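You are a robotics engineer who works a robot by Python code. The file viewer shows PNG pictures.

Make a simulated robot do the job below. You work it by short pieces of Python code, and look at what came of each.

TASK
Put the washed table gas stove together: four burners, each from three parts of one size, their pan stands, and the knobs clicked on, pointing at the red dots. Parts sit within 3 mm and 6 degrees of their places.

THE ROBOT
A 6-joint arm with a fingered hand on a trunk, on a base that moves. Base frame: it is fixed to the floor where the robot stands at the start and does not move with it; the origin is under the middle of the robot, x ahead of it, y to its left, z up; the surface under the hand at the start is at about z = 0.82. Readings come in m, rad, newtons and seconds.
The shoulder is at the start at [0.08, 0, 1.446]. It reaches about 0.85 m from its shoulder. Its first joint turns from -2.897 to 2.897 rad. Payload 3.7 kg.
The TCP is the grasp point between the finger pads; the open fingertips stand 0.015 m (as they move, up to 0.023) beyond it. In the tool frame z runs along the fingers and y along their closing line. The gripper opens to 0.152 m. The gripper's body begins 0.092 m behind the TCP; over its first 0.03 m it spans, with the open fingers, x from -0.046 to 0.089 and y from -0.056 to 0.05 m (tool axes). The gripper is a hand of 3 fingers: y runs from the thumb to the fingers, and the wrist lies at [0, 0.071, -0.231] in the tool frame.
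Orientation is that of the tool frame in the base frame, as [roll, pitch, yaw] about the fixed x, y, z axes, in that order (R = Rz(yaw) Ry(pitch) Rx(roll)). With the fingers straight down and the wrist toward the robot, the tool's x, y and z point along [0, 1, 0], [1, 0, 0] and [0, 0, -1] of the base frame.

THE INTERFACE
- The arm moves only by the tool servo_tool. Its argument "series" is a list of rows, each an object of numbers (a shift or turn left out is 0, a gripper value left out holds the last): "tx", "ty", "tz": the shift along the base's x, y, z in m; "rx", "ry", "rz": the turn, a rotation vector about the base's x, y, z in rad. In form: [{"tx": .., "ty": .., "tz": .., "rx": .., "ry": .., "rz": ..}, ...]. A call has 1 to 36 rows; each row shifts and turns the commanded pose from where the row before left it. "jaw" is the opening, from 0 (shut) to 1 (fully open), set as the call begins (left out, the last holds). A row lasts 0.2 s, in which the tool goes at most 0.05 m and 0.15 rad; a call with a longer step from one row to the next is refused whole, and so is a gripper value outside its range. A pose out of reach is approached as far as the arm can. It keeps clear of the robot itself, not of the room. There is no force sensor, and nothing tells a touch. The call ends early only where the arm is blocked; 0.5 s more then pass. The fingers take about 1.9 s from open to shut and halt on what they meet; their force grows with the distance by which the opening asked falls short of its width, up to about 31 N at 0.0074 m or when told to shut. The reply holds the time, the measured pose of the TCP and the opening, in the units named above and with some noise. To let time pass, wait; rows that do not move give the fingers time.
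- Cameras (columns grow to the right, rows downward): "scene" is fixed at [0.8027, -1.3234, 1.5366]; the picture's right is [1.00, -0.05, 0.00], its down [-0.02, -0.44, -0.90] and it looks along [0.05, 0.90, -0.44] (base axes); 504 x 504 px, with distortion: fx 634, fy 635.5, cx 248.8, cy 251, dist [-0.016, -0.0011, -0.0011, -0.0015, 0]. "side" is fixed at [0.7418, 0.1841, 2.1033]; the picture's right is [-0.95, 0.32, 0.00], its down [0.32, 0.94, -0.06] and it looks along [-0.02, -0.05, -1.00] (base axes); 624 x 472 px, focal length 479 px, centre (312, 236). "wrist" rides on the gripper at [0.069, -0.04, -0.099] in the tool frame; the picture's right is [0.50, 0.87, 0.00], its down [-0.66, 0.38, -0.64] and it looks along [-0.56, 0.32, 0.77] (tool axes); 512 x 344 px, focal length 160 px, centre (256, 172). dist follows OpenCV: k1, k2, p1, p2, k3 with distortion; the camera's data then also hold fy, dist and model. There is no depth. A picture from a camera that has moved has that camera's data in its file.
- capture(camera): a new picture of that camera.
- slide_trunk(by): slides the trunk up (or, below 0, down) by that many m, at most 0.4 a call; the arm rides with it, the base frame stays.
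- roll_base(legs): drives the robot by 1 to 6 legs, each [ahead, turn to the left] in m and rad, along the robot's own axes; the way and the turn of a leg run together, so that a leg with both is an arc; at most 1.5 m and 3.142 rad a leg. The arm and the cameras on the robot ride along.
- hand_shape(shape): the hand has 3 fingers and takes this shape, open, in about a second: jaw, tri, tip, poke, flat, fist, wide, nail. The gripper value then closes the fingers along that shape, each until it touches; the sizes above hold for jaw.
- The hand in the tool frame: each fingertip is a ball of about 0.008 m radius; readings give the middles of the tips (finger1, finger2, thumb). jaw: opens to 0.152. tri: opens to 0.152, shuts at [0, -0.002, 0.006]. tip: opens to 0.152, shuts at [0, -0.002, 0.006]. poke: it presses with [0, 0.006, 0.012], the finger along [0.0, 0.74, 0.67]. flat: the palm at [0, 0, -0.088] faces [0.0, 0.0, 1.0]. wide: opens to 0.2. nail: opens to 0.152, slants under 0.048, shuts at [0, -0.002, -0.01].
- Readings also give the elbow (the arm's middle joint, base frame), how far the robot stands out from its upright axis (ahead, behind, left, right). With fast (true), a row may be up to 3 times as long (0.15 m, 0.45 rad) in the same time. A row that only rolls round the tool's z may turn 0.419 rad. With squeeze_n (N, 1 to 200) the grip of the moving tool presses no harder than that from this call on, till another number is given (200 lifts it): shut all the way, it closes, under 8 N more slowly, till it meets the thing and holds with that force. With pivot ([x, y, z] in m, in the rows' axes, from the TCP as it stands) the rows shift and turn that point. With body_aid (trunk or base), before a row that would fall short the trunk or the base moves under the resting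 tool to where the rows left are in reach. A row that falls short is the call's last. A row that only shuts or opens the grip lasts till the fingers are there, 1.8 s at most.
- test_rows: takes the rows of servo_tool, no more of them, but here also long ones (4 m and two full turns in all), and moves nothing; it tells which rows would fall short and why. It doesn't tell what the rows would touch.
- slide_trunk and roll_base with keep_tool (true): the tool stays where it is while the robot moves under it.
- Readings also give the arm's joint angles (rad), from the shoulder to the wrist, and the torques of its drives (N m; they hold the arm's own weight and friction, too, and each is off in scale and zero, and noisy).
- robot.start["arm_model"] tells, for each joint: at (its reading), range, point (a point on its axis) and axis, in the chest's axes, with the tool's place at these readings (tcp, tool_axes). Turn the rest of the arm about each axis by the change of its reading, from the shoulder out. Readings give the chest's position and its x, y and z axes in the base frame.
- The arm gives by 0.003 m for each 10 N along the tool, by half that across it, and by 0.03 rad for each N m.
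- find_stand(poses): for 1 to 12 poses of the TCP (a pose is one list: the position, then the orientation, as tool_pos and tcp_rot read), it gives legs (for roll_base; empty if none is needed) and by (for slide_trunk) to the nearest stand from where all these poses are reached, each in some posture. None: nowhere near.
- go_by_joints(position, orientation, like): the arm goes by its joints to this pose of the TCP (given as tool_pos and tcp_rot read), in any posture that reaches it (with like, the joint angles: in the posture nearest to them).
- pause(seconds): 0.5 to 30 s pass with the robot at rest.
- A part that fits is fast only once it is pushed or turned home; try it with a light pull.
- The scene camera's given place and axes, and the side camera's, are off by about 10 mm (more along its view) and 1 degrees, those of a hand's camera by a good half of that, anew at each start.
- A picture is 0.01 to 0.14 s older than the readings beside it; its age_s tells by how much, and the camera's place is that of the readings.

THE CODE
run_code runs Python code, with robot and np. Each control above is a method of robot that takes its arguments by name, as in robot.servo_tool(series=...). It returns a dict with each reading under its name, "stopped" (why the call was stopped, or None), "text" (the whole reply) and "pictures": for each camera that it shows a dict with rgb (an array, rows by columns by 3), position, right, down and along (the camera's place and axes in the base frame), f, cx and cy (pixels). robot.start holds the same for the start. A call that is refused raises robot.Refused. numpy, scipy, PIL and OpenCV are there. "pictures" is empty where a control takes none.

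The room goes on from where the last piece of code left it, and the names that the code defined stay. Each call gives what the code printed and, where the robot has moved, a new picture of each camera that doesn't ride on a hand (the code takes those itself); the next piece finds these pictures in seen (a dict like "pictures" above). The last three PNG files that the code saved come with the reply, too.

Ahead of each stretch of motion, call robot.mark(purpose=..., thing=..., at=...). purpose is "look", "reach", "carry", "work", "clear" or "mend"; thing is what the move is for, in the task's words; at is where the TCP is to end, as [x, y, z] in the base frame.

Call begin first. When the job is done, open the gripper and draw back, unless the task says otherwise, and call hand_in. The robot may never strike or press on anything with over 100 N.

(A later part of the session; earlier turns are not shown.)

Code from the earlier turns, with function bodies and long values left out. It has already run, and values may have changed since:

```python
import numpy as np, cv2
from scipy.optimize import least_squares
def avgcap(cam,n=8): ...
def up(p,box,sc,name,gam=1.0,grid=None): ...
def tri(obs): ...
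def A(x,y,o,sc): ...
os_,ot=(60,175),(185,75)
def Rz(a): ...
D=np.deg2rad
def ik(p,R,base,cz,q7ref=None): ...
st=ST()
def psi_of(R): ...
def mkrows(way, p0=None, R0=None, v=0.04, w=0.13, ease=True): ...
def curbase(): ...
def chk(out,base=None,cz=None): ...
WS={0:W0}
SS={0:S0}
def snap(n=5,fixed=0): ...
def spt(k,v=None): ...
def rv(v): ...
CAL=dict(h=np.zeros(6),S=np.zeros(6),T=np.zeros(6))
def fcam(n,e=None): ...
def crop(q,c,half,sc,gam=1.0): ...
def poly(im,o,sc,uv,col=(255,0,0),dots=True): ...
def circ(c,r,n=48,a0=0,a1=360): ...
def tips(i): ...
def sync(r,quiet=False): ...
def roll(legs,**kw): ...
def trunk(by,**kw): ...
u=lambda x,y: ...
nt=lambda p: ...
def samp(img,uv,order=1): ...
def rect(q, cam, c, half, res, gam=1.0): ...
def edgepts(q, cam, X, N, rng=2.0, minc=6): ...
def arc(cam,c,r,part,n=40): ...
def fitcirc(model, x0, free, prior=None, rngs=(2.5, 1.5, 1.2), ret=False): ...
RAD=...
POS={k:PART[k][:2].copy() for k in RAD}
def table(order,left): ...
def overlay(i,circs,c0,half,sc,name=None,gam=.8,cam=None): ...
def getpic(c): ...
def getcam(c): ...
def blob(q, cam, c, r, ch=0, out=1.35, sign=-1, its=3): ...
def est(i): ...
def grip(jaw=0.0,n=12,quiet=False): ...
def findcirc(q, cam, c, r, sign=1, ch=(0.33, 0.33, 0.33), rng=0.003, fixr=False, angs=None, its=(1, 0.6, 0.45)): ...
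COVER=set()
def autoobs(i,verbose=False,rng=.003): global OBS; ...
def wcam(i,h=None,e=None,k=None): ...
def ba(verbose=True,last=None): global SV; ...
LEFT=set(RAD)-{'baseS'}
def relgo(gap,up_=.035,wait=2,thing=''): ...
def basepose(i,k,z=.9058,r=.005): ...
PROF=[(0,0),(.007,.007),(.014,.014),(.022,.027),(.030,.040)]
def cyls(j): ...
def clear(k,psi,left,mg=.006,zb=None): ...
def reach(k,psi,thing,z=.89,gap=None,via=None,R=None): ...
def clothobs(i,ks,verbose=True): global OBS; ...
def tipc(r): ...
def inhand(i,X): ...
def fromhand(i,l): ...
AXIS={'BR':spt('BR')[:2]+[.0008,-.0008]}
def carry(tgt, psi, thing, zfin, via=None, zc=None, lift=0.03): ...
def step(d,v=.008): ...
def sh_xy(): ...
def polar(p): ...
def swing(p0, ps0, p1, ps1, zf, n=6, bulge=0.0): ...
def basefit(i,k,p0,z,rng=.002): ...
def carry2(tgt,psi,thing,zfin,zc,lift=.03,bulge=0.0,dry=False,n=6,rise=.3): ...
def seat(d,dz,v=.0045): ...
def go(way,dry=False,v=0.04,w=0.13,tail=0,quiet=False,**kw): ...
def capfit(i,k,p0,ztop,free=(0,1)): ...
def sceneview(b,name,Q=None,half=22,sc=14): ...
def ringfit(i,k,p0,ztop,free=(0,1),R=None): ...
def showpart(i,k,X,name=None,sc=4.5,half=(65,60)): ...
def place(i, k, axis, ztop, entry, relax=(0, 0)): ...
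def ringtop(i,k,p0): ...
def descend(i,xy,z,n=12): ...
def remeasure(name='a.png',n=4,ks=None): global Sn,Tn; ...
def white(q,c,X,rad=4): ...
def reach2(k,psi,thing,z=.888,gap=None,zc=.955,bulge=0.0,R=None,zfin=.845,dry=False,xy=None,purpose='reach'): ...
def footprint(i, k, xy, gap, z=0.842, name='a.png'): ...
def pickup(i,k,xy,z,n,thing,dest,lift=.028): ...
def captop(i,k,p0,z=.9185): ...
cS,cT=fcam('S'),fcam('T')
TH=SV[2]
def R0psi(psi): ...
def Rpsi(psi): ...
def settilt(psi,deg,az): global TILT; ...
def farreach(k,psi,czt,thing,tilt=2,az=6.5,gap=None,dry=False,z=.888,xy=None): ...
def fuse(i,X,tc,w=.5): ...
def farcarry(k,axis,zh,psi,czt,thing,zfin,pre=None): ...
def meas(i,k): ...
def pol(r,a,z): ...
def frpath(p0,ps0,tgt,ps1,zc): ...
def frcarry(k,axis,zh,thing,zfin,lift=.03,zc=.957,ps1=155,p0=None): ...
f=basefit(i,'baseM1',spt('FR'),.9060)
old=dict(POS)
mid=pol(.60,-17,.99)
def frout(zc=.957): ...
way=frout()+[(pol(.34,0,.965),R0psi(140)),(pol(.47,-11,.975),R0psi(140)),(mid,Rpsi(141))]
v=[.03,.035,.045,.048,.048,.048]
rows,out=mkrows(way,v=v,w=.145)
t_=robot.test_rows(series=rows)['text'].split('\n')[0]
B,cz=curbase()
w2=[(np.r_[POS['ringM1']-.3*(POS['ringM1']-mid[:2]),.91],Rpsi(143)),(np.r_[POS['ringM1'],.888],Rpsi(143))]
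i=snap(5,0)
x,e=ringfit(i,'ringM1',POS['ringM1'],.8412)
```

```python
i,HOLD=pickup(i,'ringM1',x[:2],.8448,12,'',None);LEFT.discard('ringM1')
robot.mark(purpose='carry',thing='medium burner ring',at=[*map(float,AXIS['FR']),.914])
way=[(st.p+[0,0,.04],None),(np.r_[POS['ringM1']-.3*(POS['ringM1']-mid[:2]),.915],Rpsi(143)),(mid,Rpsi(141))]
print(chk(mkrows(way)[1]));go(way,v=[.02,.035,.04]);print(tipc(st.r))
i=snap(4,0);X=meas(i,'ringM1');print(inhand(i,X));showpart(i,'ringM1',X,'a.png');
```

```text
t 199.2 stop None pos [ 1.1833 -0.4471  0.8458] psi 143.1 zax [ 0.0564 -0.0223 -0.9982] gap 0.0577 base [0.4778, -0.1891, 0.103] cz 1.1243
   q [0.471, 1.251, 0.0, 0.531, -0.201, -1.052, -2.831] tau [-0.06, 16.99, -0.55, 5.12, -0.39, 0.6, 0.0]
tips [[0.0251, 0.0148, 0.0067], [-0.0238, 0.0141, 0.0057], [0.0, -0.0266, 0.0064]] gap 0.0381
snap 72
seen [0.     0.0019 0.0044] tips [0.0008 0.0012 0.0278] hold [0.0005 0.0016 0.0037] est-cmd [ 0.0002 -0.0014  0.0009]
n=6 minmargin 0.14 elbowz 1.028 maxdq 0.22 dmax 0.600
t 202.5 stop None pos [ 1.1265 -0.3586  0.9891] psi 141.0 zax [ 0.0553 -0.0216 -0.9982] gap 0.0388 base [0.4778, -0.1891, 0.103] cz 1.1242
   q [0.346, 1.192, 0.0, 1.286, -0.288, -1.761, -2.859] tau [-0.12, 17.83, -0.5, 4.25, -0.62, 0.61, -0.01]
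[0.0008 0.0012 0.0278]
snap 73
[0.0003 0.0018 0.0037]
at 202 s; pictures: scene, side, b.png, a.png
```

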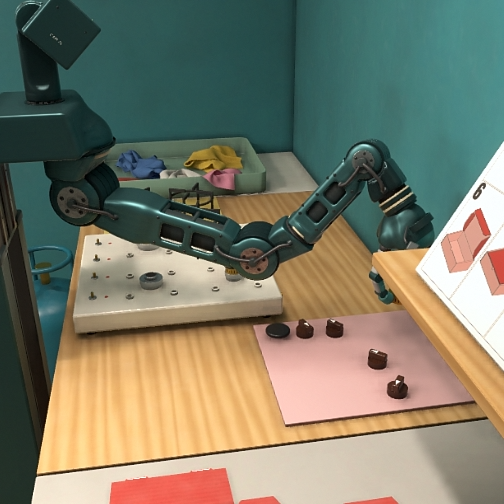

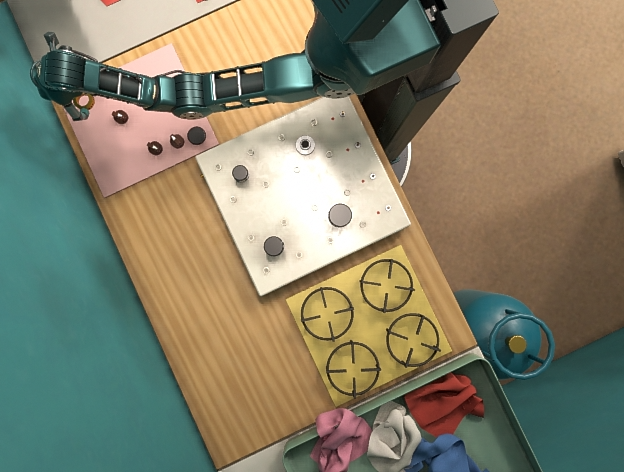

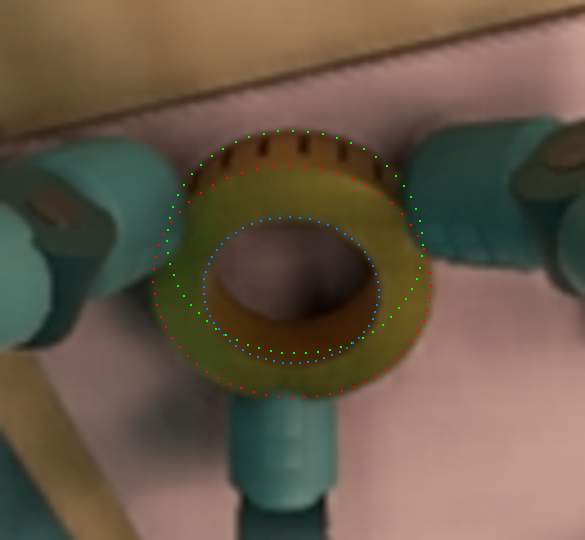

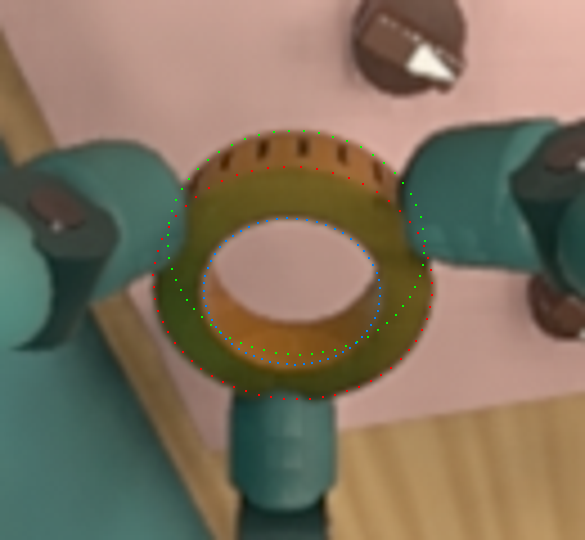

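```python
r=trunk(0.345,keep_tool=True);st.p=(np.array(r['tool_pos'])+est(i))/2
B,cz=curbase()
def frcarry(k,axis,zh,thing,zfin,lift=.03,zc=.957,ps1=155,dry=False):
    ps0=psi_of(st.R)%360;tgt=np.r_[axis-(Rpsi(ps1)@HOLD)[:2],zh];p0=st.p+[0,0,lift]
    way=([(p0,None)] if lift else [])+frpath(p0,ps0,tgt,ps1,zc);v=([.025] if lift else [])+[.048,.048,.045,.035,.03,.025,.014]
    rows,out=mkrows(way,v=v,w=.145);s_=chk(out);t_=robot.test_rows(series=rows+[dict(tz=-.02)])['text'].split('\n')[0];print(s_,t_)
    if dry: return t_.startswith('every')
    assert t_.startswith('every')
    robot.mark(purpose='carry',thing=thing,at=[float(tgt[0]),float(tgt[1]),float(zfin)])
    go(way,v=v,w=.145);assert abs(tipc(st.r)[2]-(RAD[k]+.006))<.002
    i=snap(6,0);print(autoobs(i));ba(False);print('pose corr',CAL.get(i,np.zeros(6))*1000,'est-cmd',est(i)-st.p);return i
AX=AXIS['FR']-[.0003,0]
ps=[p_ for p_ in (152,146) if frcarry('ringM1',AX,.933,'',.914,0,ps1=p_,dry=True)][0]
i=frcarry('ringM1',AX,.933,'medium burner ring',.914,0,ps1=ps)
X=meas(i,'ringM1');print(inhand(i,X),tipc(st.r));B0=np.r_[AXIS['FR'],.906]
overlay(i,[(X,.0227),(X-[0,0,.013],.0227),(B0,.0101),(B0-[0,0,.007],.0247),(X,.0144)],X,(70,60),6,'a.png');
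```

```text
t 208.4 stop None pos [ 1.1291 -0.3578  0.9882] psi 141.0 zax [ 0.0553 -0.0216 -0.9982] gap 0.0374 base [0.4778, -0.1891, 0.103] cz 1.4704
   q [0.346, 0.744, 0.0, 0.855, -0.358, -0.922, -2.581] tau [0.25, 15.22, -0.53, 5.73, -0.65, 0.52, -0.02]
cmd est [ 1.1311 -0.3563  0.99  ]
n=17 minmargin 0.09 elbowz 1.127 maxdq 0.19 dmax 0.578 every row is in reach
n=17 minmargin 0.03 elbowz 1.127 maxdq 0.19 dmax 0.578 every row is in reach
n=17 minmargin 0.09 elbowz 1.127 maxdq 0.19 dmax 0.578 every row is in reach
t 212.3 stop None pos [ 0.6588 -0.1045  0.9328] psi 151.9 zax [ 0.0582 -0.0175 -0.9982] gap 0.0381 base [0.4778, -0.1891, 0.103] cz 1.4704
   q [-1.241, -0.546, 0.0, 2.248, -0.761, -1.838, -1.463] tau [0.57, -0.95, 0.03, 4.22, -0.99, 0.0, 0.03]
snap 74
['BR_br', 'BR_fr', 'FR_bl', 'FR_br', 'FR_fl', 'FR_fr', 'dot0']
pose corr [ 0.2638 -1.16    0.9959 -0.1649  0.5037  0.3701] est-cmd [ 0.0007 -0.0002  0.0008]
[-0.0002  0.002   0.0036] [0.0009 0.0013 0.0279]
at 212 s; pictures: scene, side, a.png
```

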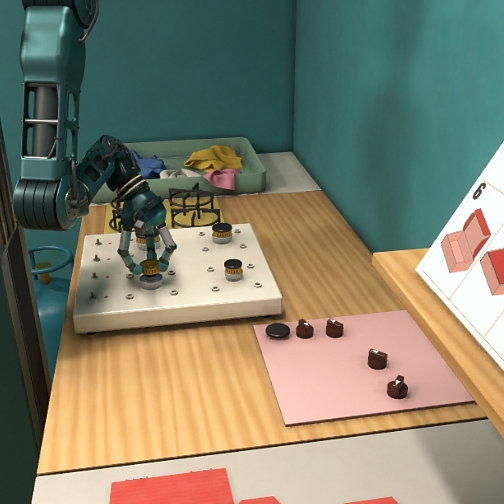

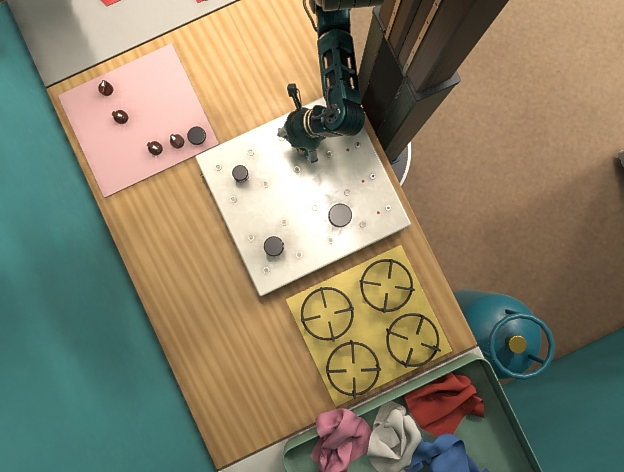

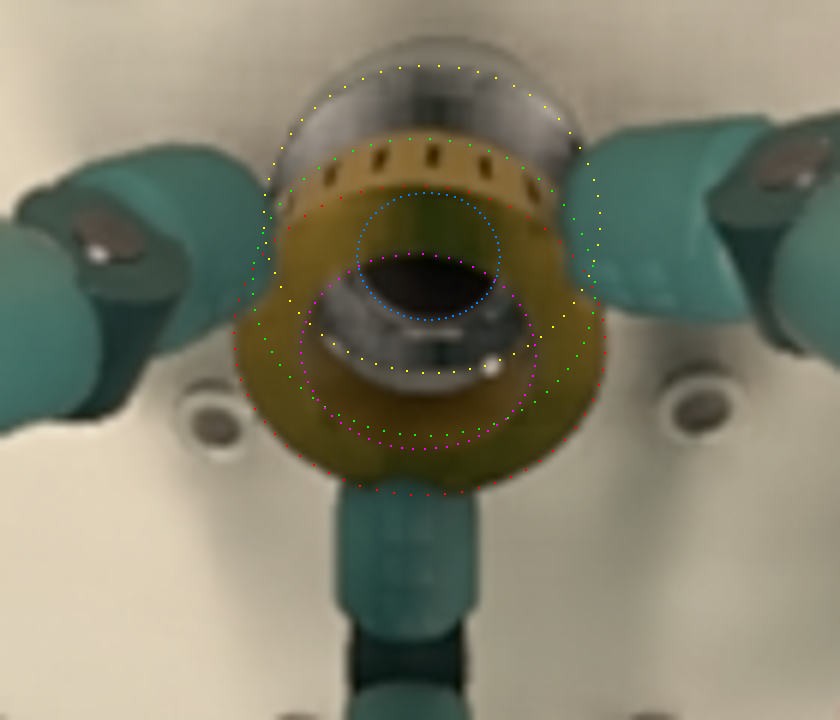

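```python
_meas=meas
def meas(i,k):
    if k[:4]!='ring': return _meas(i,k)
    X=fromhand(i,HOLD);c=wcam(i);R=RAD[k]
    m=lambda x:[(WS[i],c,[x[0],x[1],X[2]],R,(95,160)),(WS[i],c,[x[0],x[1],X[2]],R,(200,265)),(WS[i],c,[x[0],x[1],X[2]-.013],R,(-40,40))]
    x,e=fitcirc(m,X[:2],(0,1),rngs=(2,1.2));print('  ring fit vs rigid',(x-X[:2])*1000);return np.r_[(x+X[:2])/2,X[2]]
i,ok=place(i,'ringM1',AX,.9113,.007,relax=(.0005,0))
```

```text
ring fit vs rigid [-0.0519  1.1816]
hover corr [-0.0007 -0.0004] err [ 0.0002 -0.0002] above entry 0.011741635173649574
t 213.2 stop None pos [ 0.6586 -0.1077  0.9263] psi 151.9 zax [ 0.0582 -0.0175 -0.9982] gap 0.0381 base [0.4778, -0.1891, 0.103] cz 1.4704
   q [-1.248, -0.552, 0.0, 2.22, -0.756, -1.817, -1.435] tau [1.04, -1.79, -0.47, 4.04, -0.97, -0.05, -0.02]
snap 75
pose corr [-0.3364  0.53   -0.4606  0.122   0.101   0.2181] est [ 0.6583 -0.1072  0.9258]
  ring fit vs rigid [-0.0548  1.3502]
near corr [0.0001 0.001 ] above entry 0.003784628406917407 err [ 0.0005 -0.0012  0.0016]
t 214.5 stop None pos [ 0.6579 -0.1045  0.914 ] psi 151.8 zax [ 0.059  -0.0203 -0.9981] gap 0.0385 base [0.4778, -0.1891, 0.103] cz 1.4707
   q [-1.25, -0.541, 0.0, 2.173, -0.75, -1.792, -1.407] tau [-0.02, -1.38, -0.04, 3.39, -0.58, 0.16, 0.05]
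snap 76
est [ 0.6583 -0.1051  0.9144] est-cmd [0.0004 0.0002 0.0014] tips [0.0009 0.0013 0.0279]
  ring fit vs rigid [0.0709 1.228 ]
seated [ 0.6569 -0.1043  0.9106] corr [ 0.     -0.0009] px [-0.0223  0.1308] dtau [-1.06  0.41  0.43 -0.65  0.39  0.21  0.07]
at 215 s; pictures: scene, side, a.png
```

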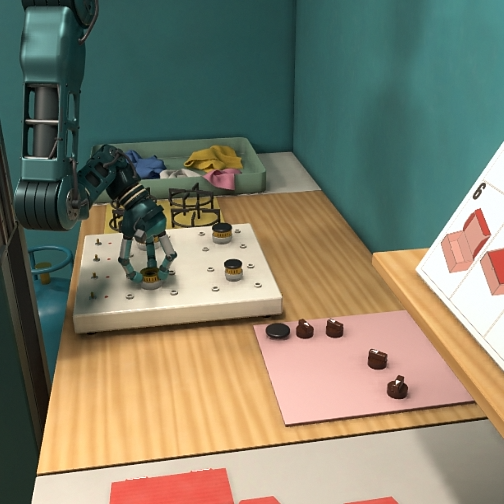

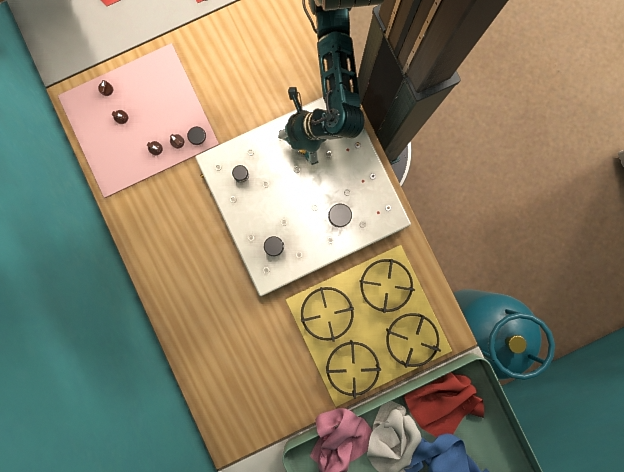

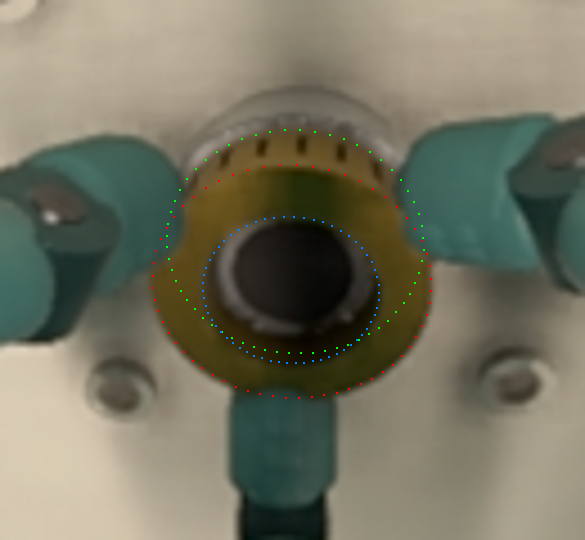

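```python
relgo(.058,up_=.033,thing='medium burner ring')
i=snap(5,0);print(autoobs(i));ba(False)
AXIS['FRr']=ringtop(i,'ringM1',AXIS['FR']);print('ring rel socket',AXIS['FRr']-spt('FR')[:2]);showpart(i,'ringM1',np.r_[AXIS['FRr'],.9118],'b.png',5,(45,45))
f=basefit(i,'baseM1',spt('FR'),.906);print('base rel socket',f[0]-spt('FR'),f[1:3])
old=dict(POS);POS.update(remeasure(None,3));assert max(np.linalg.norm(POS[k]-old[k]) for k in LEFT)<.001
cT=fcam('T');CORN=[nt(cT.onz(A(*p_,ot,5),.879)) for p_ in ((797,60),(54,408),(376,1104),(1127,745))];print(CORN)
TILT=np.eye(3);B,cz=curbase()
for psi in range(96,121,4):
    c_=min(CORN[1][1]-(nt(np.r_[POS['capM2'],0])[1]+np.sin(D(psi+a)-TH)*(.0246+.005+.008+ro))-.0105 for a in (60,-60) for ro,h in PROF)
    print(psi,round(clear('capM2',psi,LEFT,.005)*1000),round(c_*1000),round(ik(np.r_[POS['capM2'],.9],Rpsi(psi),B,cz)['mar'],2))
```

```text
t 217.0 stop None pos [ 0.658  -0.1053  0.9474] psi 151.9 zax [ 0.0573 -0.017  -0.9982] gap 0.0586 base [0.4778, -0.1891, 0.103] cz 1.4706
   q [-1.25, -0.546, 0.0, 2.3, -0.771, -1.88, -1.494] tau [-0.15, -1.67, -0.6, 4.03, -0.98, -0.16, 0.04]
snap 77
['BR_br', 'BR_fr', 'FR_bl', 'FR_br', 'FR_fl', 'FR_fr', 'dot0', 'dot1']
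ring rel socket [0.0005 0.0006]
base rel socket [0.0004 0.0001 0.0184] (np.float64(0.009577078085944027), np.float64(0.9791666666666666))
capM2 [ 0.919  -0.2371] moved mm [-0.  -0.1] 0.17
knobA [ 1.1118 -0.4375] moved mm [-0.1 -1.1] 0.56
knobB [ 1.0969 -0.3516] moved mm [-0.1 -0.3] 0.5
knobC [ 0.9742 -0.2398] moved mm [-0.1 -0.1] 0.41
knobD [ 1.0352 -0.2408] moved mm [-0.1 -0.3] 0.5
Traceback (most recent call last):
  File "code86", line 6, in <module>
    old=dict(POS);POS.update(remeasure(None,3));assert max(np.linalg.norm(POS[k]-old[k]) for k in LEFT)<.001
                                                       ^^^^^^^^^^^^^^^^^^^^^^^^^^^^^^^^^^^^^^^^^^^^^^^^^^^^^
AssertionError
at 217 s; pictures: scene, side, b.png
```

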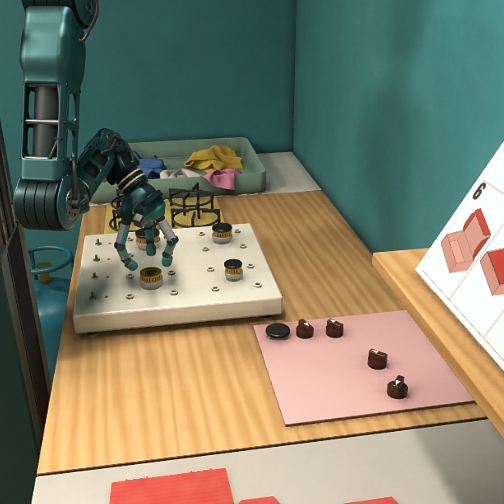

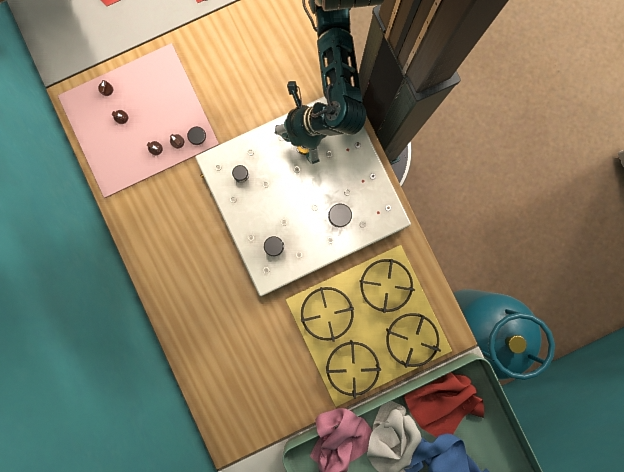

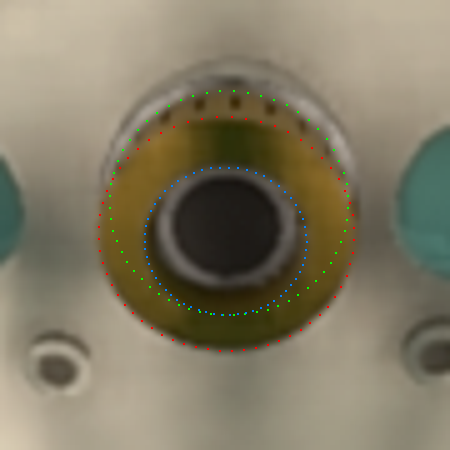

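```python
cT=fcam('T');CORN=[nt(cT.onz(A(*p_,ot,5),.879)) for p_ in ((797,60),(54,408),(376,1104),(1127,745))];print(CORN)
TILT=np.eye(3);B,cz=curbase()
for psi in range(96,121,4):
    c_=min(CORN[1][1]-(nt(np.r_[POS['capM2'],0])[1]+np.sin(D(psi+a)-TH)*(.0246+.005+.008+ro))-.0105 for a in (60,-60) for ro,h in PROF)
    print(psi,round(clear('capM2',psi,LEFT,.005)*1000),round(c_*1000),round(ik(np.r_[POS['capM2'],.9],Rpsi(psi),B,cz)['mar'],2))
```

```text
[array([ 0.4814, -0.2774,  0.879 ]), array([ 0.9067, -0.2769,  0.879 ]), array([0.908 , 0.1177, 0.879 ]), array([0.4837, 0.1172, 0.879 ])]
96 6 18 0.4
100 9 15 0.44
104 12 11 0.49
108 14 7 0.53
112 17 4 0.57
116 20 1 0.61
120 19 -2 0.65
at 217 s; pictures: none, as the robot has not moved
```

```python
way=frout()+[(pol(.31,2,.95),R0psi(122)),(np.r_[POS['capM2'],.925],R0psi(104)),(np.r_[POS['capM2'],.888],R0psi(104))];v=[.03,.035,.045,.048,.045,.03]
rows,out=mkrows(way,v=v,w=.145);t_=robot.test_rows(series=rows)['text'].split('\n')[0];print(chk(out),t_);assert t_.startswith('every')
robot.mark(purpose='reach',thing='medium burner cap',at=[*map(float,POS['capM2']),.843])
go(way,v=v,w=.145,jaw=.0605/.152);i=snap(5,0)
x,e=capfit(i,'capM2',POS['capM2'],.840);print(x,e,x[:2]-POS['capM2'],est(i)-st.p)
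footprint(i,'capM2',x[:2],.060,.843)
```

```text
n=11 minmargin 0.15 elbowz 1.128 maxdq 0.23 dmax 0.493 every row is in reach
t 219.7 stop None pos [ 0.919  -0.237   0.8884] psi 104.2 zax [-0.0025 -0.0023 -1.    ] gap 0.0586 base [0.4778, -0.1891, 0.103] cz 1.4692
   q [0.059, 0.14, 0.0, 1.494, -0.684, -1.491, -1.772] tau [0.54, 7.47, 0.04, 4.52, -0.95, 0.09, -0.05]
snap 78
[ 0.9195 -0.2378  0.84    0.0246  0.006 ] 0.18431726707747673 [ 0.0005 -0.0007] [-0.      0.0001  0.0004]
at 220 s; pictures: scene, side, a.png
```

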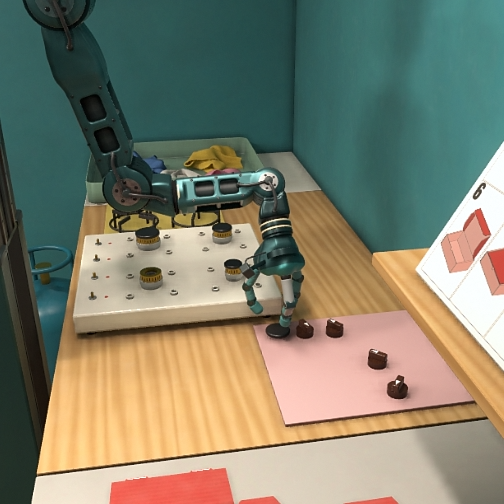

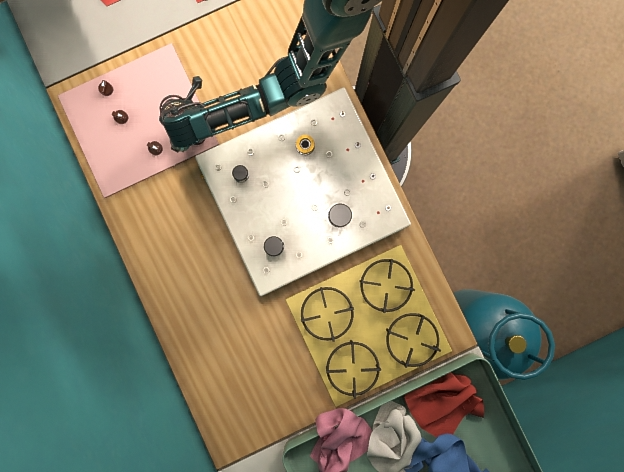

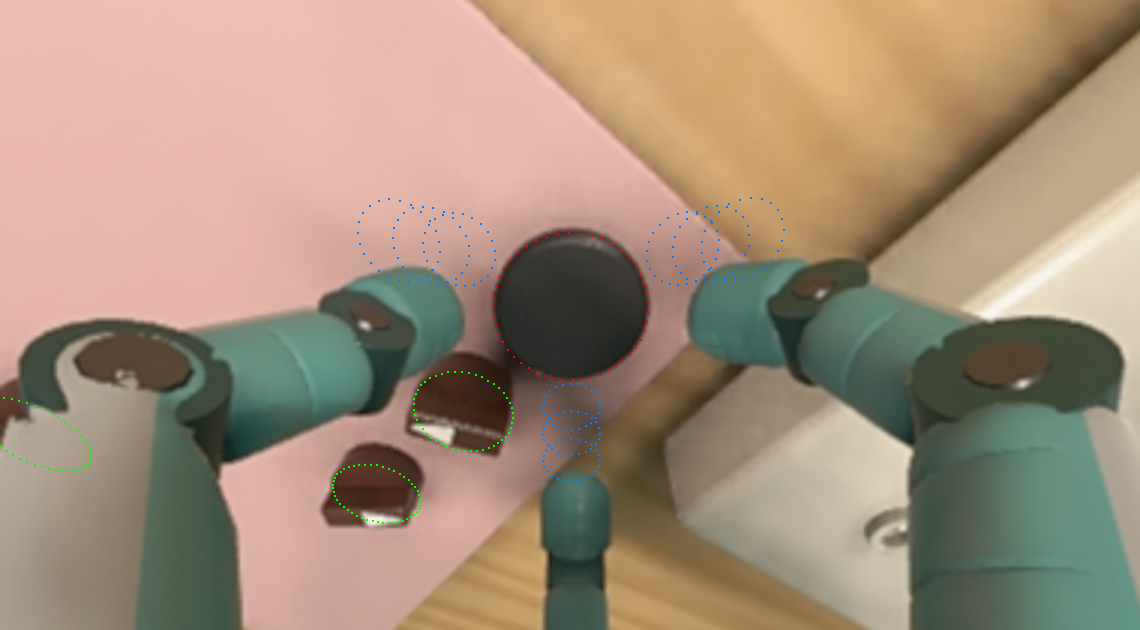

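```python
i,HOLD=pickup(i,'capM2',x[:2],.8426,10,'',None)
assert HOLD[2]<.0048
LEFT.discard('capM2');AX=(AXIS['FRr']+spt('FR')[:2])/2
i=frcarry('capM2',AX,.935,'medium burner cap',.922,lift=.07,zc=.957,ps1=155)
X=meas(i,'capM2');print(inhand(i,X),tipc(st.r));B0=np.r_[AXIS['FRr'],.9118]
overlay(i,[(X-[0,0,.001],.0246),(X-[0,0,.006],.0246),(B0,.0227),(B0-[0,0,.013],.0227)],X,(70,60),5,'a.png');
```

```text
t 220.9 stop None pos [ 0.92   -0.2384  0.8438] psi 104.2 zax [-0.0025 -0.0023 -1.    ] gap 0.0586 base [0.4778, -0.1891, 0.103] cz 1.4692
   q [0.063, 0.162, 0.0, 1.293, -0.702, -1.349, -1.66] tau [-0.35, 8.04, -0.43, 3.94, -0.83, 0.09, 0.11]
tips [[0.027, 0.017, 0.0062], [-0.0274, 0.016, 0.0061], [0.0003, -0.0286, 0.0055]] gap 0.0441
snap 79
seen [-0.      0.0013  0.0034] tips [0.0001 0.0022 0.0308] hold [-0.0002  0.0014  0.0037] est-cmd [ 0.0003 -0.0006  0.0008]
n=15 minmargin 0.16 elbowz 1.126 maxdq 0.19 dmax 0.526 every row is in reach
t 225.5 stop None pos [ 0.658  -0.1072  0.9352] psi 155.1 zax [ 0.0002  0.0043 -1.    ] gap 0.0446 base [0.4778, -0.1891, 0.103] cz 1.4692
   q [-1.124, -0.56, 0.0, 2.278, -0.705, -1.74, -1.593] tau [0.64, -1.58, 0.26, 4.42, -0.95, -0.02, -0.02]
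snap 80
['BR_fr', 'FR_bl', 'FR_br', 'FR_fl', 'FR_fr', 'dot0', 'dot1']
pose corr [ 0.8461  1.6158 -0.1458  0.047   0.1921 -0.7584] est-cmd [0.001  0.0002 0.0001]
  cap fit vs rigid [-0.2675 -0.2133]
[-0.      0.0015  0.0037] [0.0005 0.0019 0.0305]
at 226 s; pictures: scene, side, b.png, a.png
```

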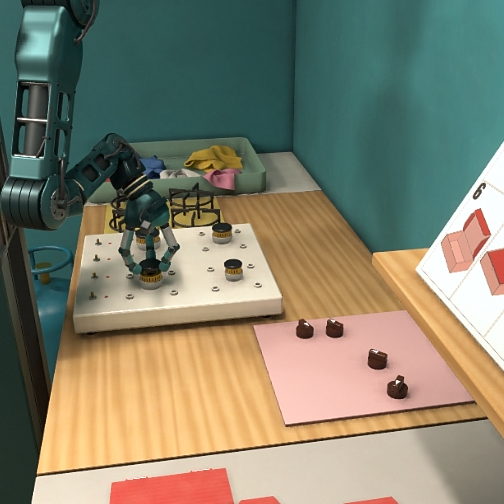

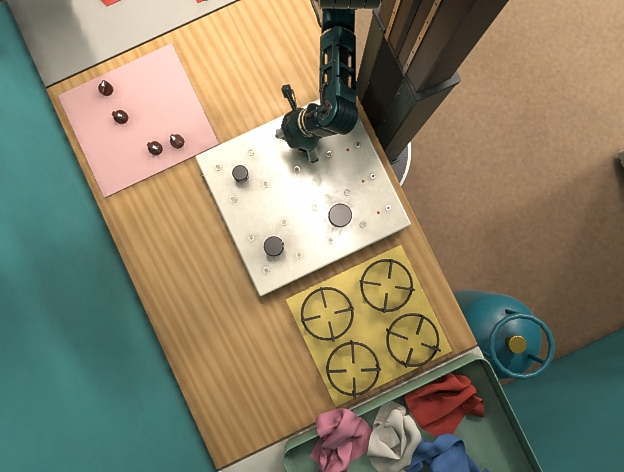

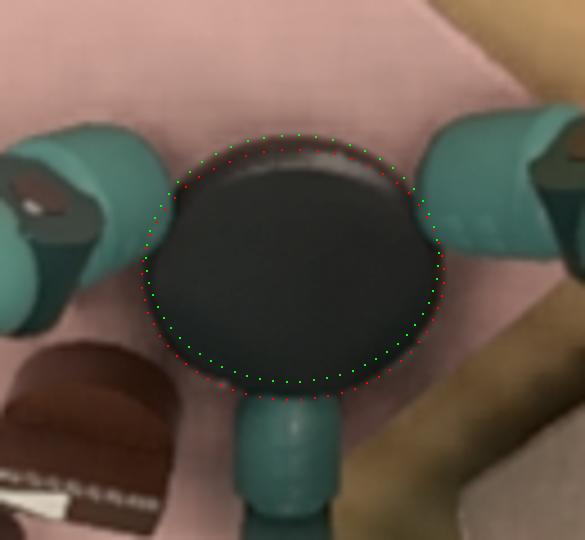

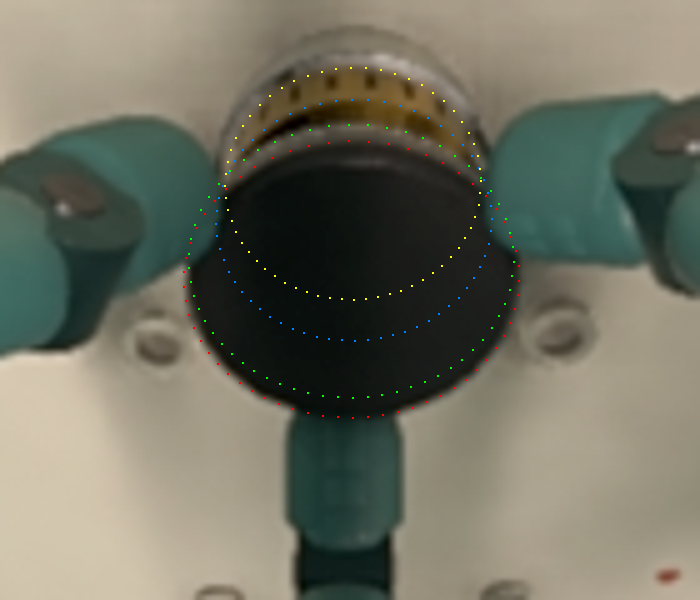

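```python
i,ok=place(i,'capM2',AX,.9174,.006,relax=(.0005,0))
```

```text
cap fit vs rigid [-0.2675 -0.2133]
hover corr [-0.0008 -0.0002] err [0.0005 0.0002] above entry 0.007996829227895469
t 226.2 stop None pos [ 0.6576 -0.1058  0.9309] psi 155.1 zax [-0.0006  0.0025 -1.    ] gap 0.0443 base [0.4778, -0.1891, 0.103] cz 1.4692
   q [-1.133, -0.562, 0.0, 2.264, -0.703, -1.733, -1.578] tau [0.84, -0.83, -0.11, 4.63, -0.9, 0.07, -0.02]
snap 81
pose corr [ 0.1492 -0.2852  0.2295 -0.0049  0.1148 -0.5944] est [ 0.6577 -0.1061  0.9311]
  cap fit vs rigid [-0.1945 -0.1816]
near corr [0.0002 0.0003] above entry 0.004071635087922193 err [ 0.0004 -0.0003  0.0011]
t 227.5 stop None pos [ 0.6568 -0.1049  0.9216] psi 155.1 zax [ 0.0002  0.0043 -1.    ] gap 0.0437 base [0.4778, -0.1891, 0.103] cz 1.4692
   q [-1.143, -0.559, 0.0, 2.224, -0.7, -1.712, -1.545] tau [0.69, -1.32, -0.33, 3.88, -0.68, -0.02, -0.02]
snap 82
est [ 0.657  -0.105   0.9212] est-cmd [-0.0005  0.0006  0.0018] tips [0.     0.0016 0.0302]
  cap fit vs rigid [-0.285   0.0411]
seated [ 0.6557 -0.1042  0.9175] corr [ 0.001  -0.0009] px [0.0642 0.117 ] dtau [-0.15 -0.49 -0.22 -0.75  0.22 -0.09  0.  ]
at 228 s; pictures: scene, side, a.png
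```

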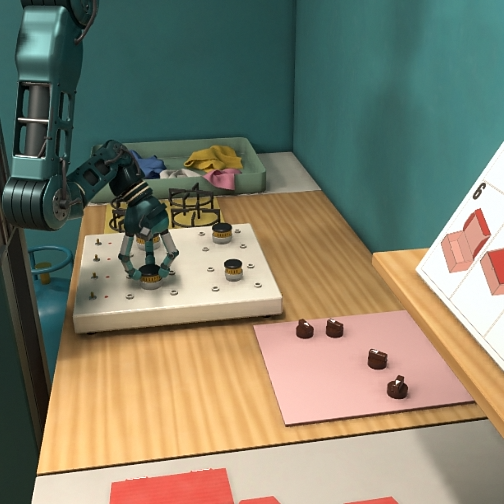

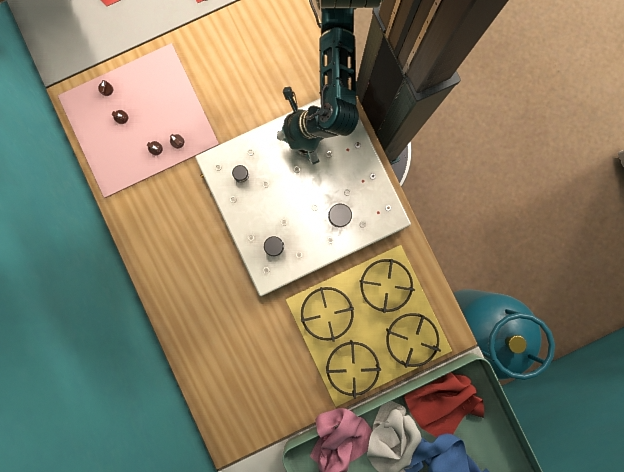

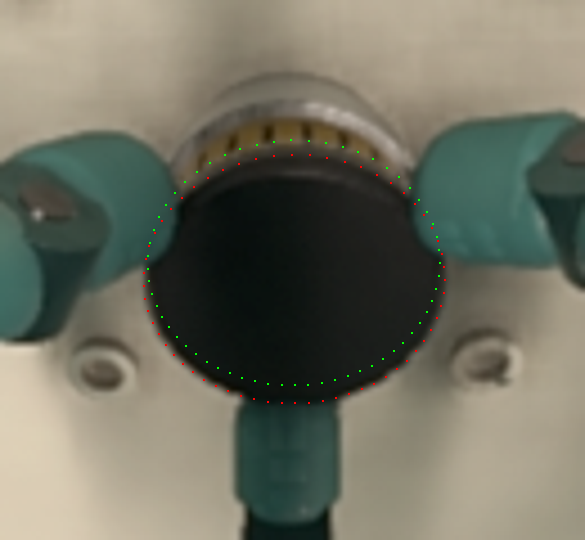

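```python
relgo(.062,up_=.035,thing='medium burner cap')
i=snap(5,0);autoobs(i);ba(False);x,e=captop(i,'capM2',AX,.918);print('cap rel socket',x[:2]-spt('FR')[:2],e)
Tn=avgcap('side',8);cS,cT=fcam('S'),fcam('T')
STD={}
for k,(c_,tips_) in {'st1':((670,302),[(697,148),(836,329),(656,464),(509,277)]),'st2':((314,472),[(278,316),(471,441),(351,638),(158,516)]),'st3':((826,630),[(887,486),(995,694),(787,793),(669,567)]),'st4':((467,803),[(457,633),(635,806),(480,980),(310,820)])}.items():
    c0=cT.onz(A(*c_,(275,235),6),.852);P=np.array([cT.onz(A(*t,(275,235),6),.872) for t in tips_]);ang=np.degrees(np.arctan2(P[:,1]-P[:,1].mean(),P[:,0]-P[:,0].mean()))
    a=np.degrees(np.angle(np.exp(4j*D(ang)).mean()))/4;STD[k]=np.array([c0[0],c0[1],D(a)]);print(k,c0,P.mean(0),round(a,1))
up(WS[55],(170,165,390,290),6,'a.png',.8);up(WS[64],(150,140,350,260),6,'b.png',.8);up(WS[19],(50,70,230,260),6,'c.png',.8)
```

```text
t 229.8 stop None pos [ 0.658  -0.1025  0.9549] psi 155.1 zax [ 0.0002  0.0043 -1.    ] gap 0.063 base [0.4778, -0.1891, 0.103] cz 1.4692
   q [-1.136, -0.55, 0.0, 2.351, -0.717, -1.81, -1.641] tau [-0.01, -1.66, -0.21, 4.84, -0.83, -0.02, 0.02]
snap 83
cap rel socket [-0.0008  0.0009] 0.06901830769788489
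st1 [0.5731 0.3014 0.852 ] [0.5743 0.3011 0.872 ] -27.4
st2 [0.7426 0.3204 0.852 ] [0.7431 0.3205 0.872 ] -5.9
st3 [0.5565 0.4556 0.852 ] [0.5567 0.4543 0.872 ] -39.0
st4 [0.7266 0.4747 0.852 ] [0.7263 0.473  0.872 ] -15.9
at 230 s; pictures: scene, side, a.png, b.png, c.png
```

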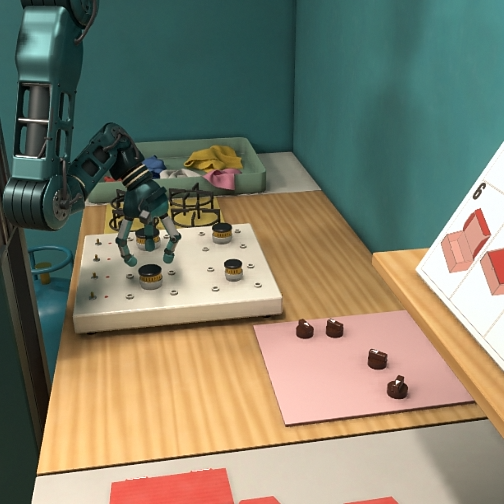

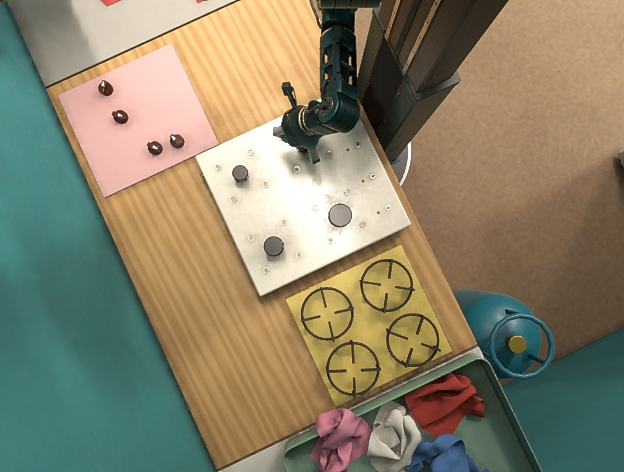

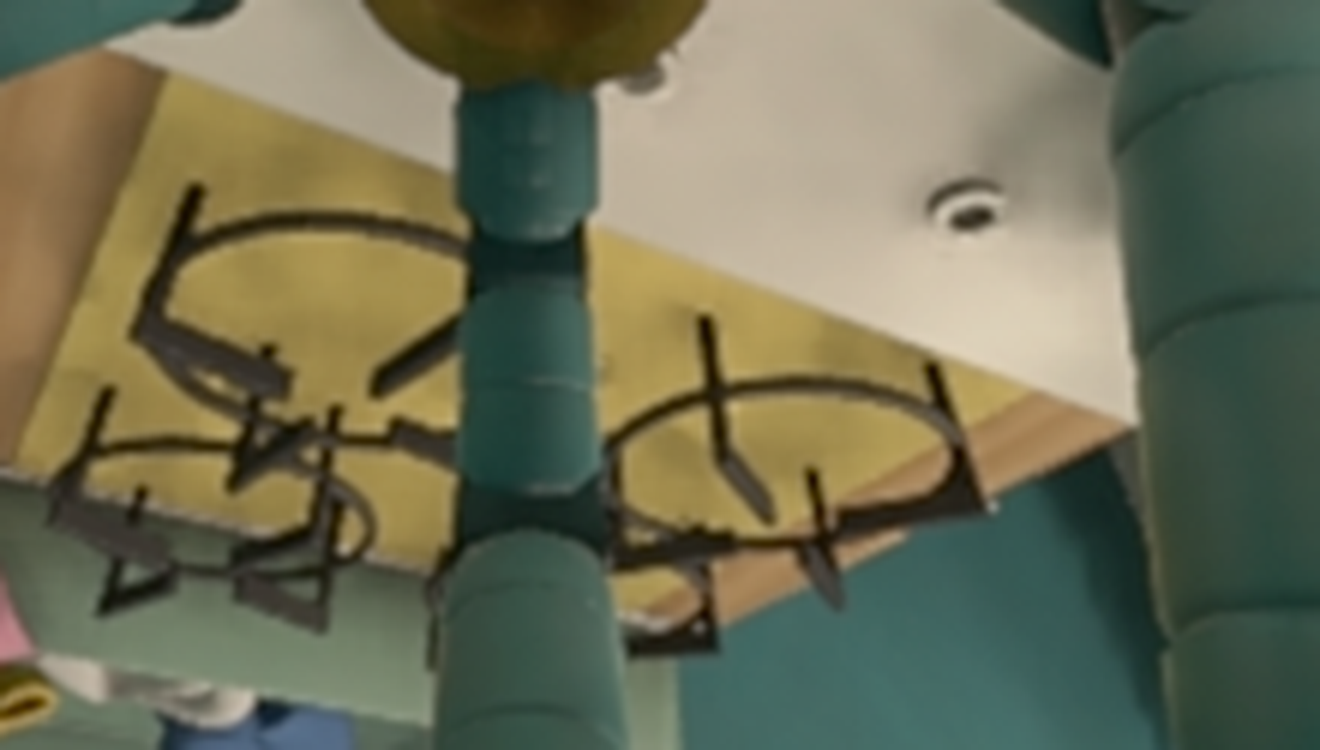

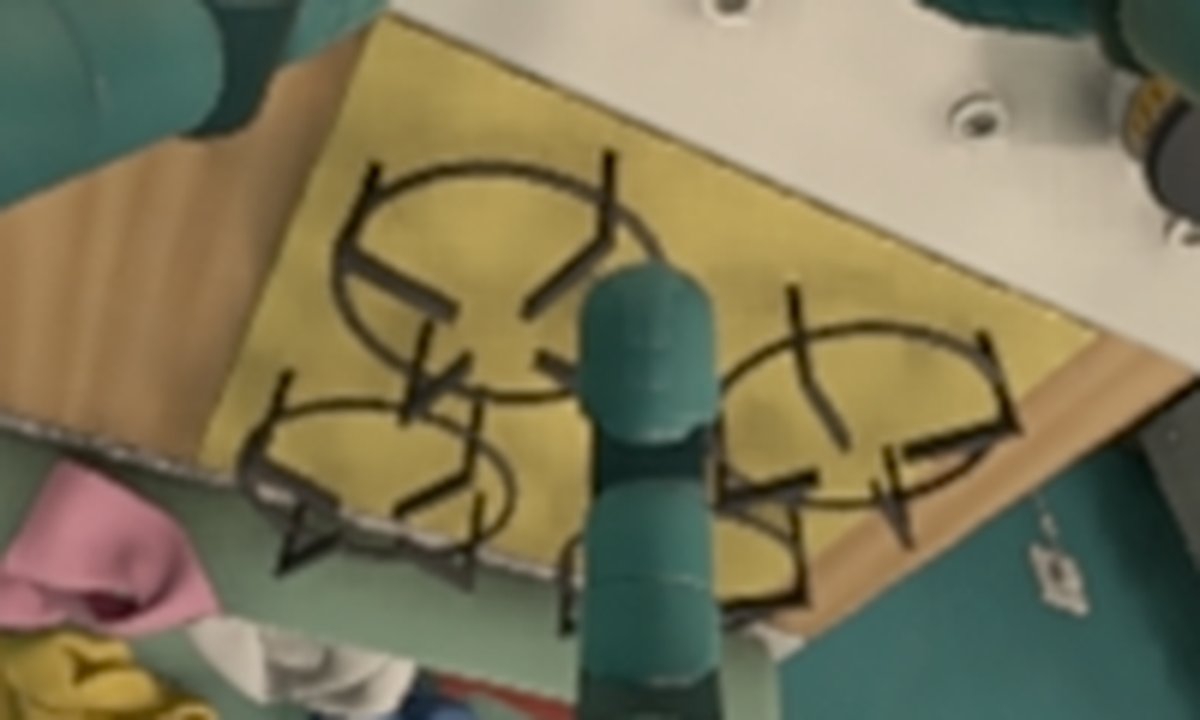

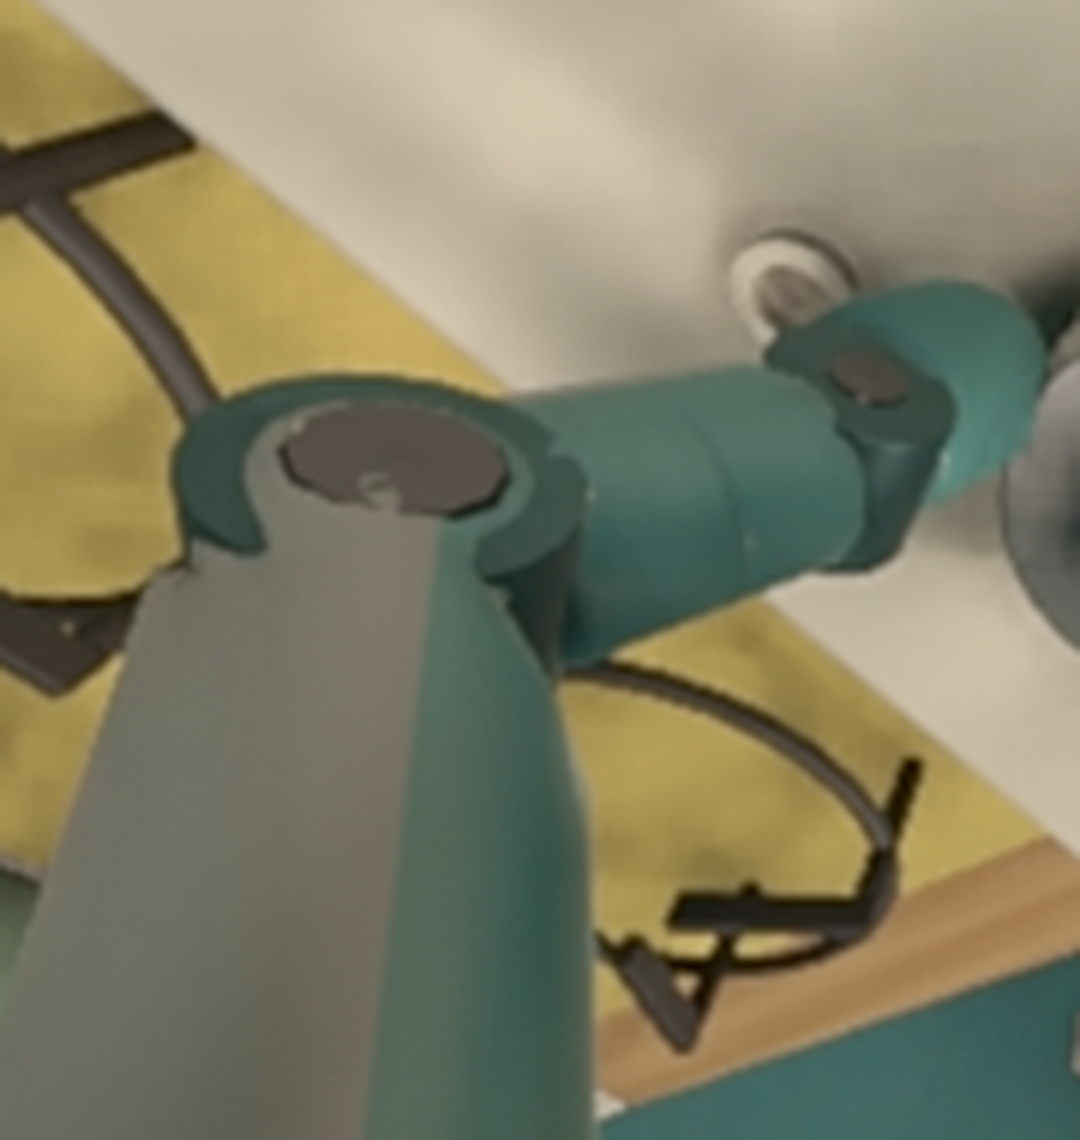

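```python
o55,o64=(170,165),(150,140)
for nm,(a,b) in dict(foot=((197,186),(375,163)),top=((133,335),(338,252)),inner=((288,398),(451,322)),foot1=((704,316),(793,285)),top1=((993,512),(1020,432)),in1=((838,531),(906,459))).items():
    print(nm,*tri([(wcam(55),A(*a,o55,6)),(wcam(64),A(*b,o64,6))]))
SG_=dict(Rr=.0655,zr=.026,Rl=.065,zp=.046,H=.050,ri=.021)
ZY=.8275
def standlines(x,G=None,Rm=None):
    # x: centre x,y, heading, foot z (, tilt x, tilt y); returns points, tangents, radius, kind
    G=SG_ if G is None else G;P=[];T=[];W=[];K=[]
    for a in np.arange(0,360,6):
        if min(a%90,90-a%90)<8: continue
        d=np.array([np.cos(D(a)),np.sin(D(a)),0]);P.append(d*G['Rr']+[0,0,G['zr']]);T.append([-d[1],d[0],0]);W.append(.0025);K.append(0)
    for a in range(0,360,90):
        d=np.array([np.cos(D(a)),np.sin(D(a)),0])
        for z in (.004,.008,.012,.016,.034): P.append(d*G['Rl']+[0,0,z]);T.append([0,0,1]);W.append(.003);K.append(1)
        for r in np.arange(.027,.058,.005): P.append(d*r+[0,0,G['zp']]);T.append(d);W.append(.0035);K.append(2)
    R=Rz(x[2]) if len(x)<6 else rv([x[4],x[5],0])@Rz(x[2]);piv=np.array([0,0,G['zr']])
    return (np.array(P)-piv)@R.T+piv+[x[0],x[1],x[3]],np.array(T,float)@R.T,np.array(W),np.array(K)
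def ridges(q,cam,P,T,W,rng):
    uv=cam.proj(P);tg=cam.proj(P+1e-4*T)-uv;ln=np.linalg.norm(tg,axis=1);tg/=ln[:,None];n=np.stack([tg[:,1],-tg[:,0]],1)
    dep=(P-cam.pos)@cam.R[2];e=uv.copy();ok=np.zeros(len(P),bool);Hh,Ww=q['f32'].shape[:2]
    for j in range(len(P)):
        if dep[j]<.02 or not(6<uv[j,0]<Ww-6 and 6<uv[j,1]<Hh-6) or ln[j]<.3e-4*cam.f/dep[j]: continue
        w=max(W[j]*cam.f/dep[j],.8);m=rng+2*w+2.5;ss=np.arange(-m,m,.2);a=samp(q['f32'],uv[j]+ss[:,None]*n[j],1);g=a[:,0]
        k=int(round(1.6*w/.2))|1;sm=np.convolve(g,np.ones(k)/k,'same');sh=int(round((w*1.3+1.2)/.2))
        sc=np.minimum(np.roll(g,sh),np.roll(g,-sh))-sm;sc[np.abs(ss)>rng]=-99;c=sc.argmax()
        if sc[c]<18 or a[c,1]-a[c,0]>10: continue
        lo=sm[c];l=c;r=c;tl=(lo+g[max(c-sh-3,0):c-sh+4].max())/2;tr=(lo+g[c+sh-3:c+sh+4].max())/2
        l=c-sh
        while l<c and g[l]>tl: l+=1
        r=c+sh
        while r>c and g[r]>tr: r-=1
        e[j]=uv[j]+(ss[l]+ss[r])/2*n[j];ok[j]=True
    return e,n,ok
def standfit(views,xs,free,gfree=(),rngs=(3,2,1.2)):
    xs=[np.array(x,float) for x in xs];G=dict(SG_);free=list(free)
    for rng in rngs:
        E=[[ridges(q,c,*standlines(x,G)[:3],rng) for q,c in views] for x in xs]
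        def un(y):
            out=[x.copy() for x in xs]
            for j,x in enumerate(out): x[free]=y[j*len(free):(j+1)*len(free)]
            g=dict(G);g.update(zip(gfree,y[len(xs)*len(free):]));return out,g
        def f(y):
            out,g=un(y);r=[]
            for x,Ex in zip(out,E):
                P=standlines(x,g)[0];r+=[((c.proj(P[ok])-e[ok])*n[ok]).sum(1) for (q,c),(e,n,ok) in zip(views,Ex) if ok.any()]
            return np.concatenate(r)
        o=least_squares(f,np.r_[np.concatenate([x[free] for x in xs]),[G[k] for k in gfree]],loss='cauchy',f_scale=.35,x_scale=.001);xs,G=un(o.x)
    return xs,G,float(np.median(np.abs(o.fun))),len(o.fun)
views=[(Tn,cT),(SS[3],cS)]+[(WS[j],wcam(j)) for j in (55,58,64,52,22,35)]
xs,G,e,n=standfit(views,[np.r_[STD[k],ZY] for k in STD],(0,1,2),('Rr','zr','Rl','zp'));print(G,e,n)
for k,x in zip(STD,xs): print(k,x[:2],np.degrees(x[2]))
def drawstand(im,o,sc,cam,x,G=None):
    P,_,_,K=standlines(x,G)
    for kk,col in enumerate([(255,0,0),(0,255,0),(0,200,255)]): poly(im,o,sc,cam.proj(P[K==kk]),col)
im,o=crop(WS[64],(250,200),(100,60),6,.8)
for x in xs: drawstand(im,o,6,wcam(64),x,G)
im.save('a.png')
```

```text
foot [0.808  0.3148 0.8266] [array([-0.3, -0.1]), array([0.2, 0.1])]
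top [0.8112 0.307  0.8854] [array([-0., -0.]), array([0., 0.])]
inner [0.7607 0.3209 0.8806] [array([-0.4, -0.1]), array([0.3, 0.1])]
foot1 [0.6331 0.2693 0.8293] [array([ 0.1, -0. ]), array([-0.1,  0. ])]
top1 [0.5436 0.24   0.8835] [array([-0.7,  0.1]), array([ 0.5, -0.1])]
in1 [0.5647 0.2846 0.8808] [array([ 0.3, -0. ]), array([-0.2,  0. ])]
{'Rr': np.float64(0.0647827358376656), 'zr': np.float64(0.030219402953260147), 'Rl': np.float64(0.06498809177129466), 'zp': np.float64(0.05121497345487933), 'H': 0.05, 'ri': 0.021} 0.12138976448467369 1627
st1 [0.5739 0.3011] -27.55214115983914
st2 [0.743  0.3199] -5.68925037931718
st3 [0.5569 0.4545] -38.621471089214225
st4 [0.7261 0.4732] -16.631502225169733
at 230 s; pictures: a.png
```

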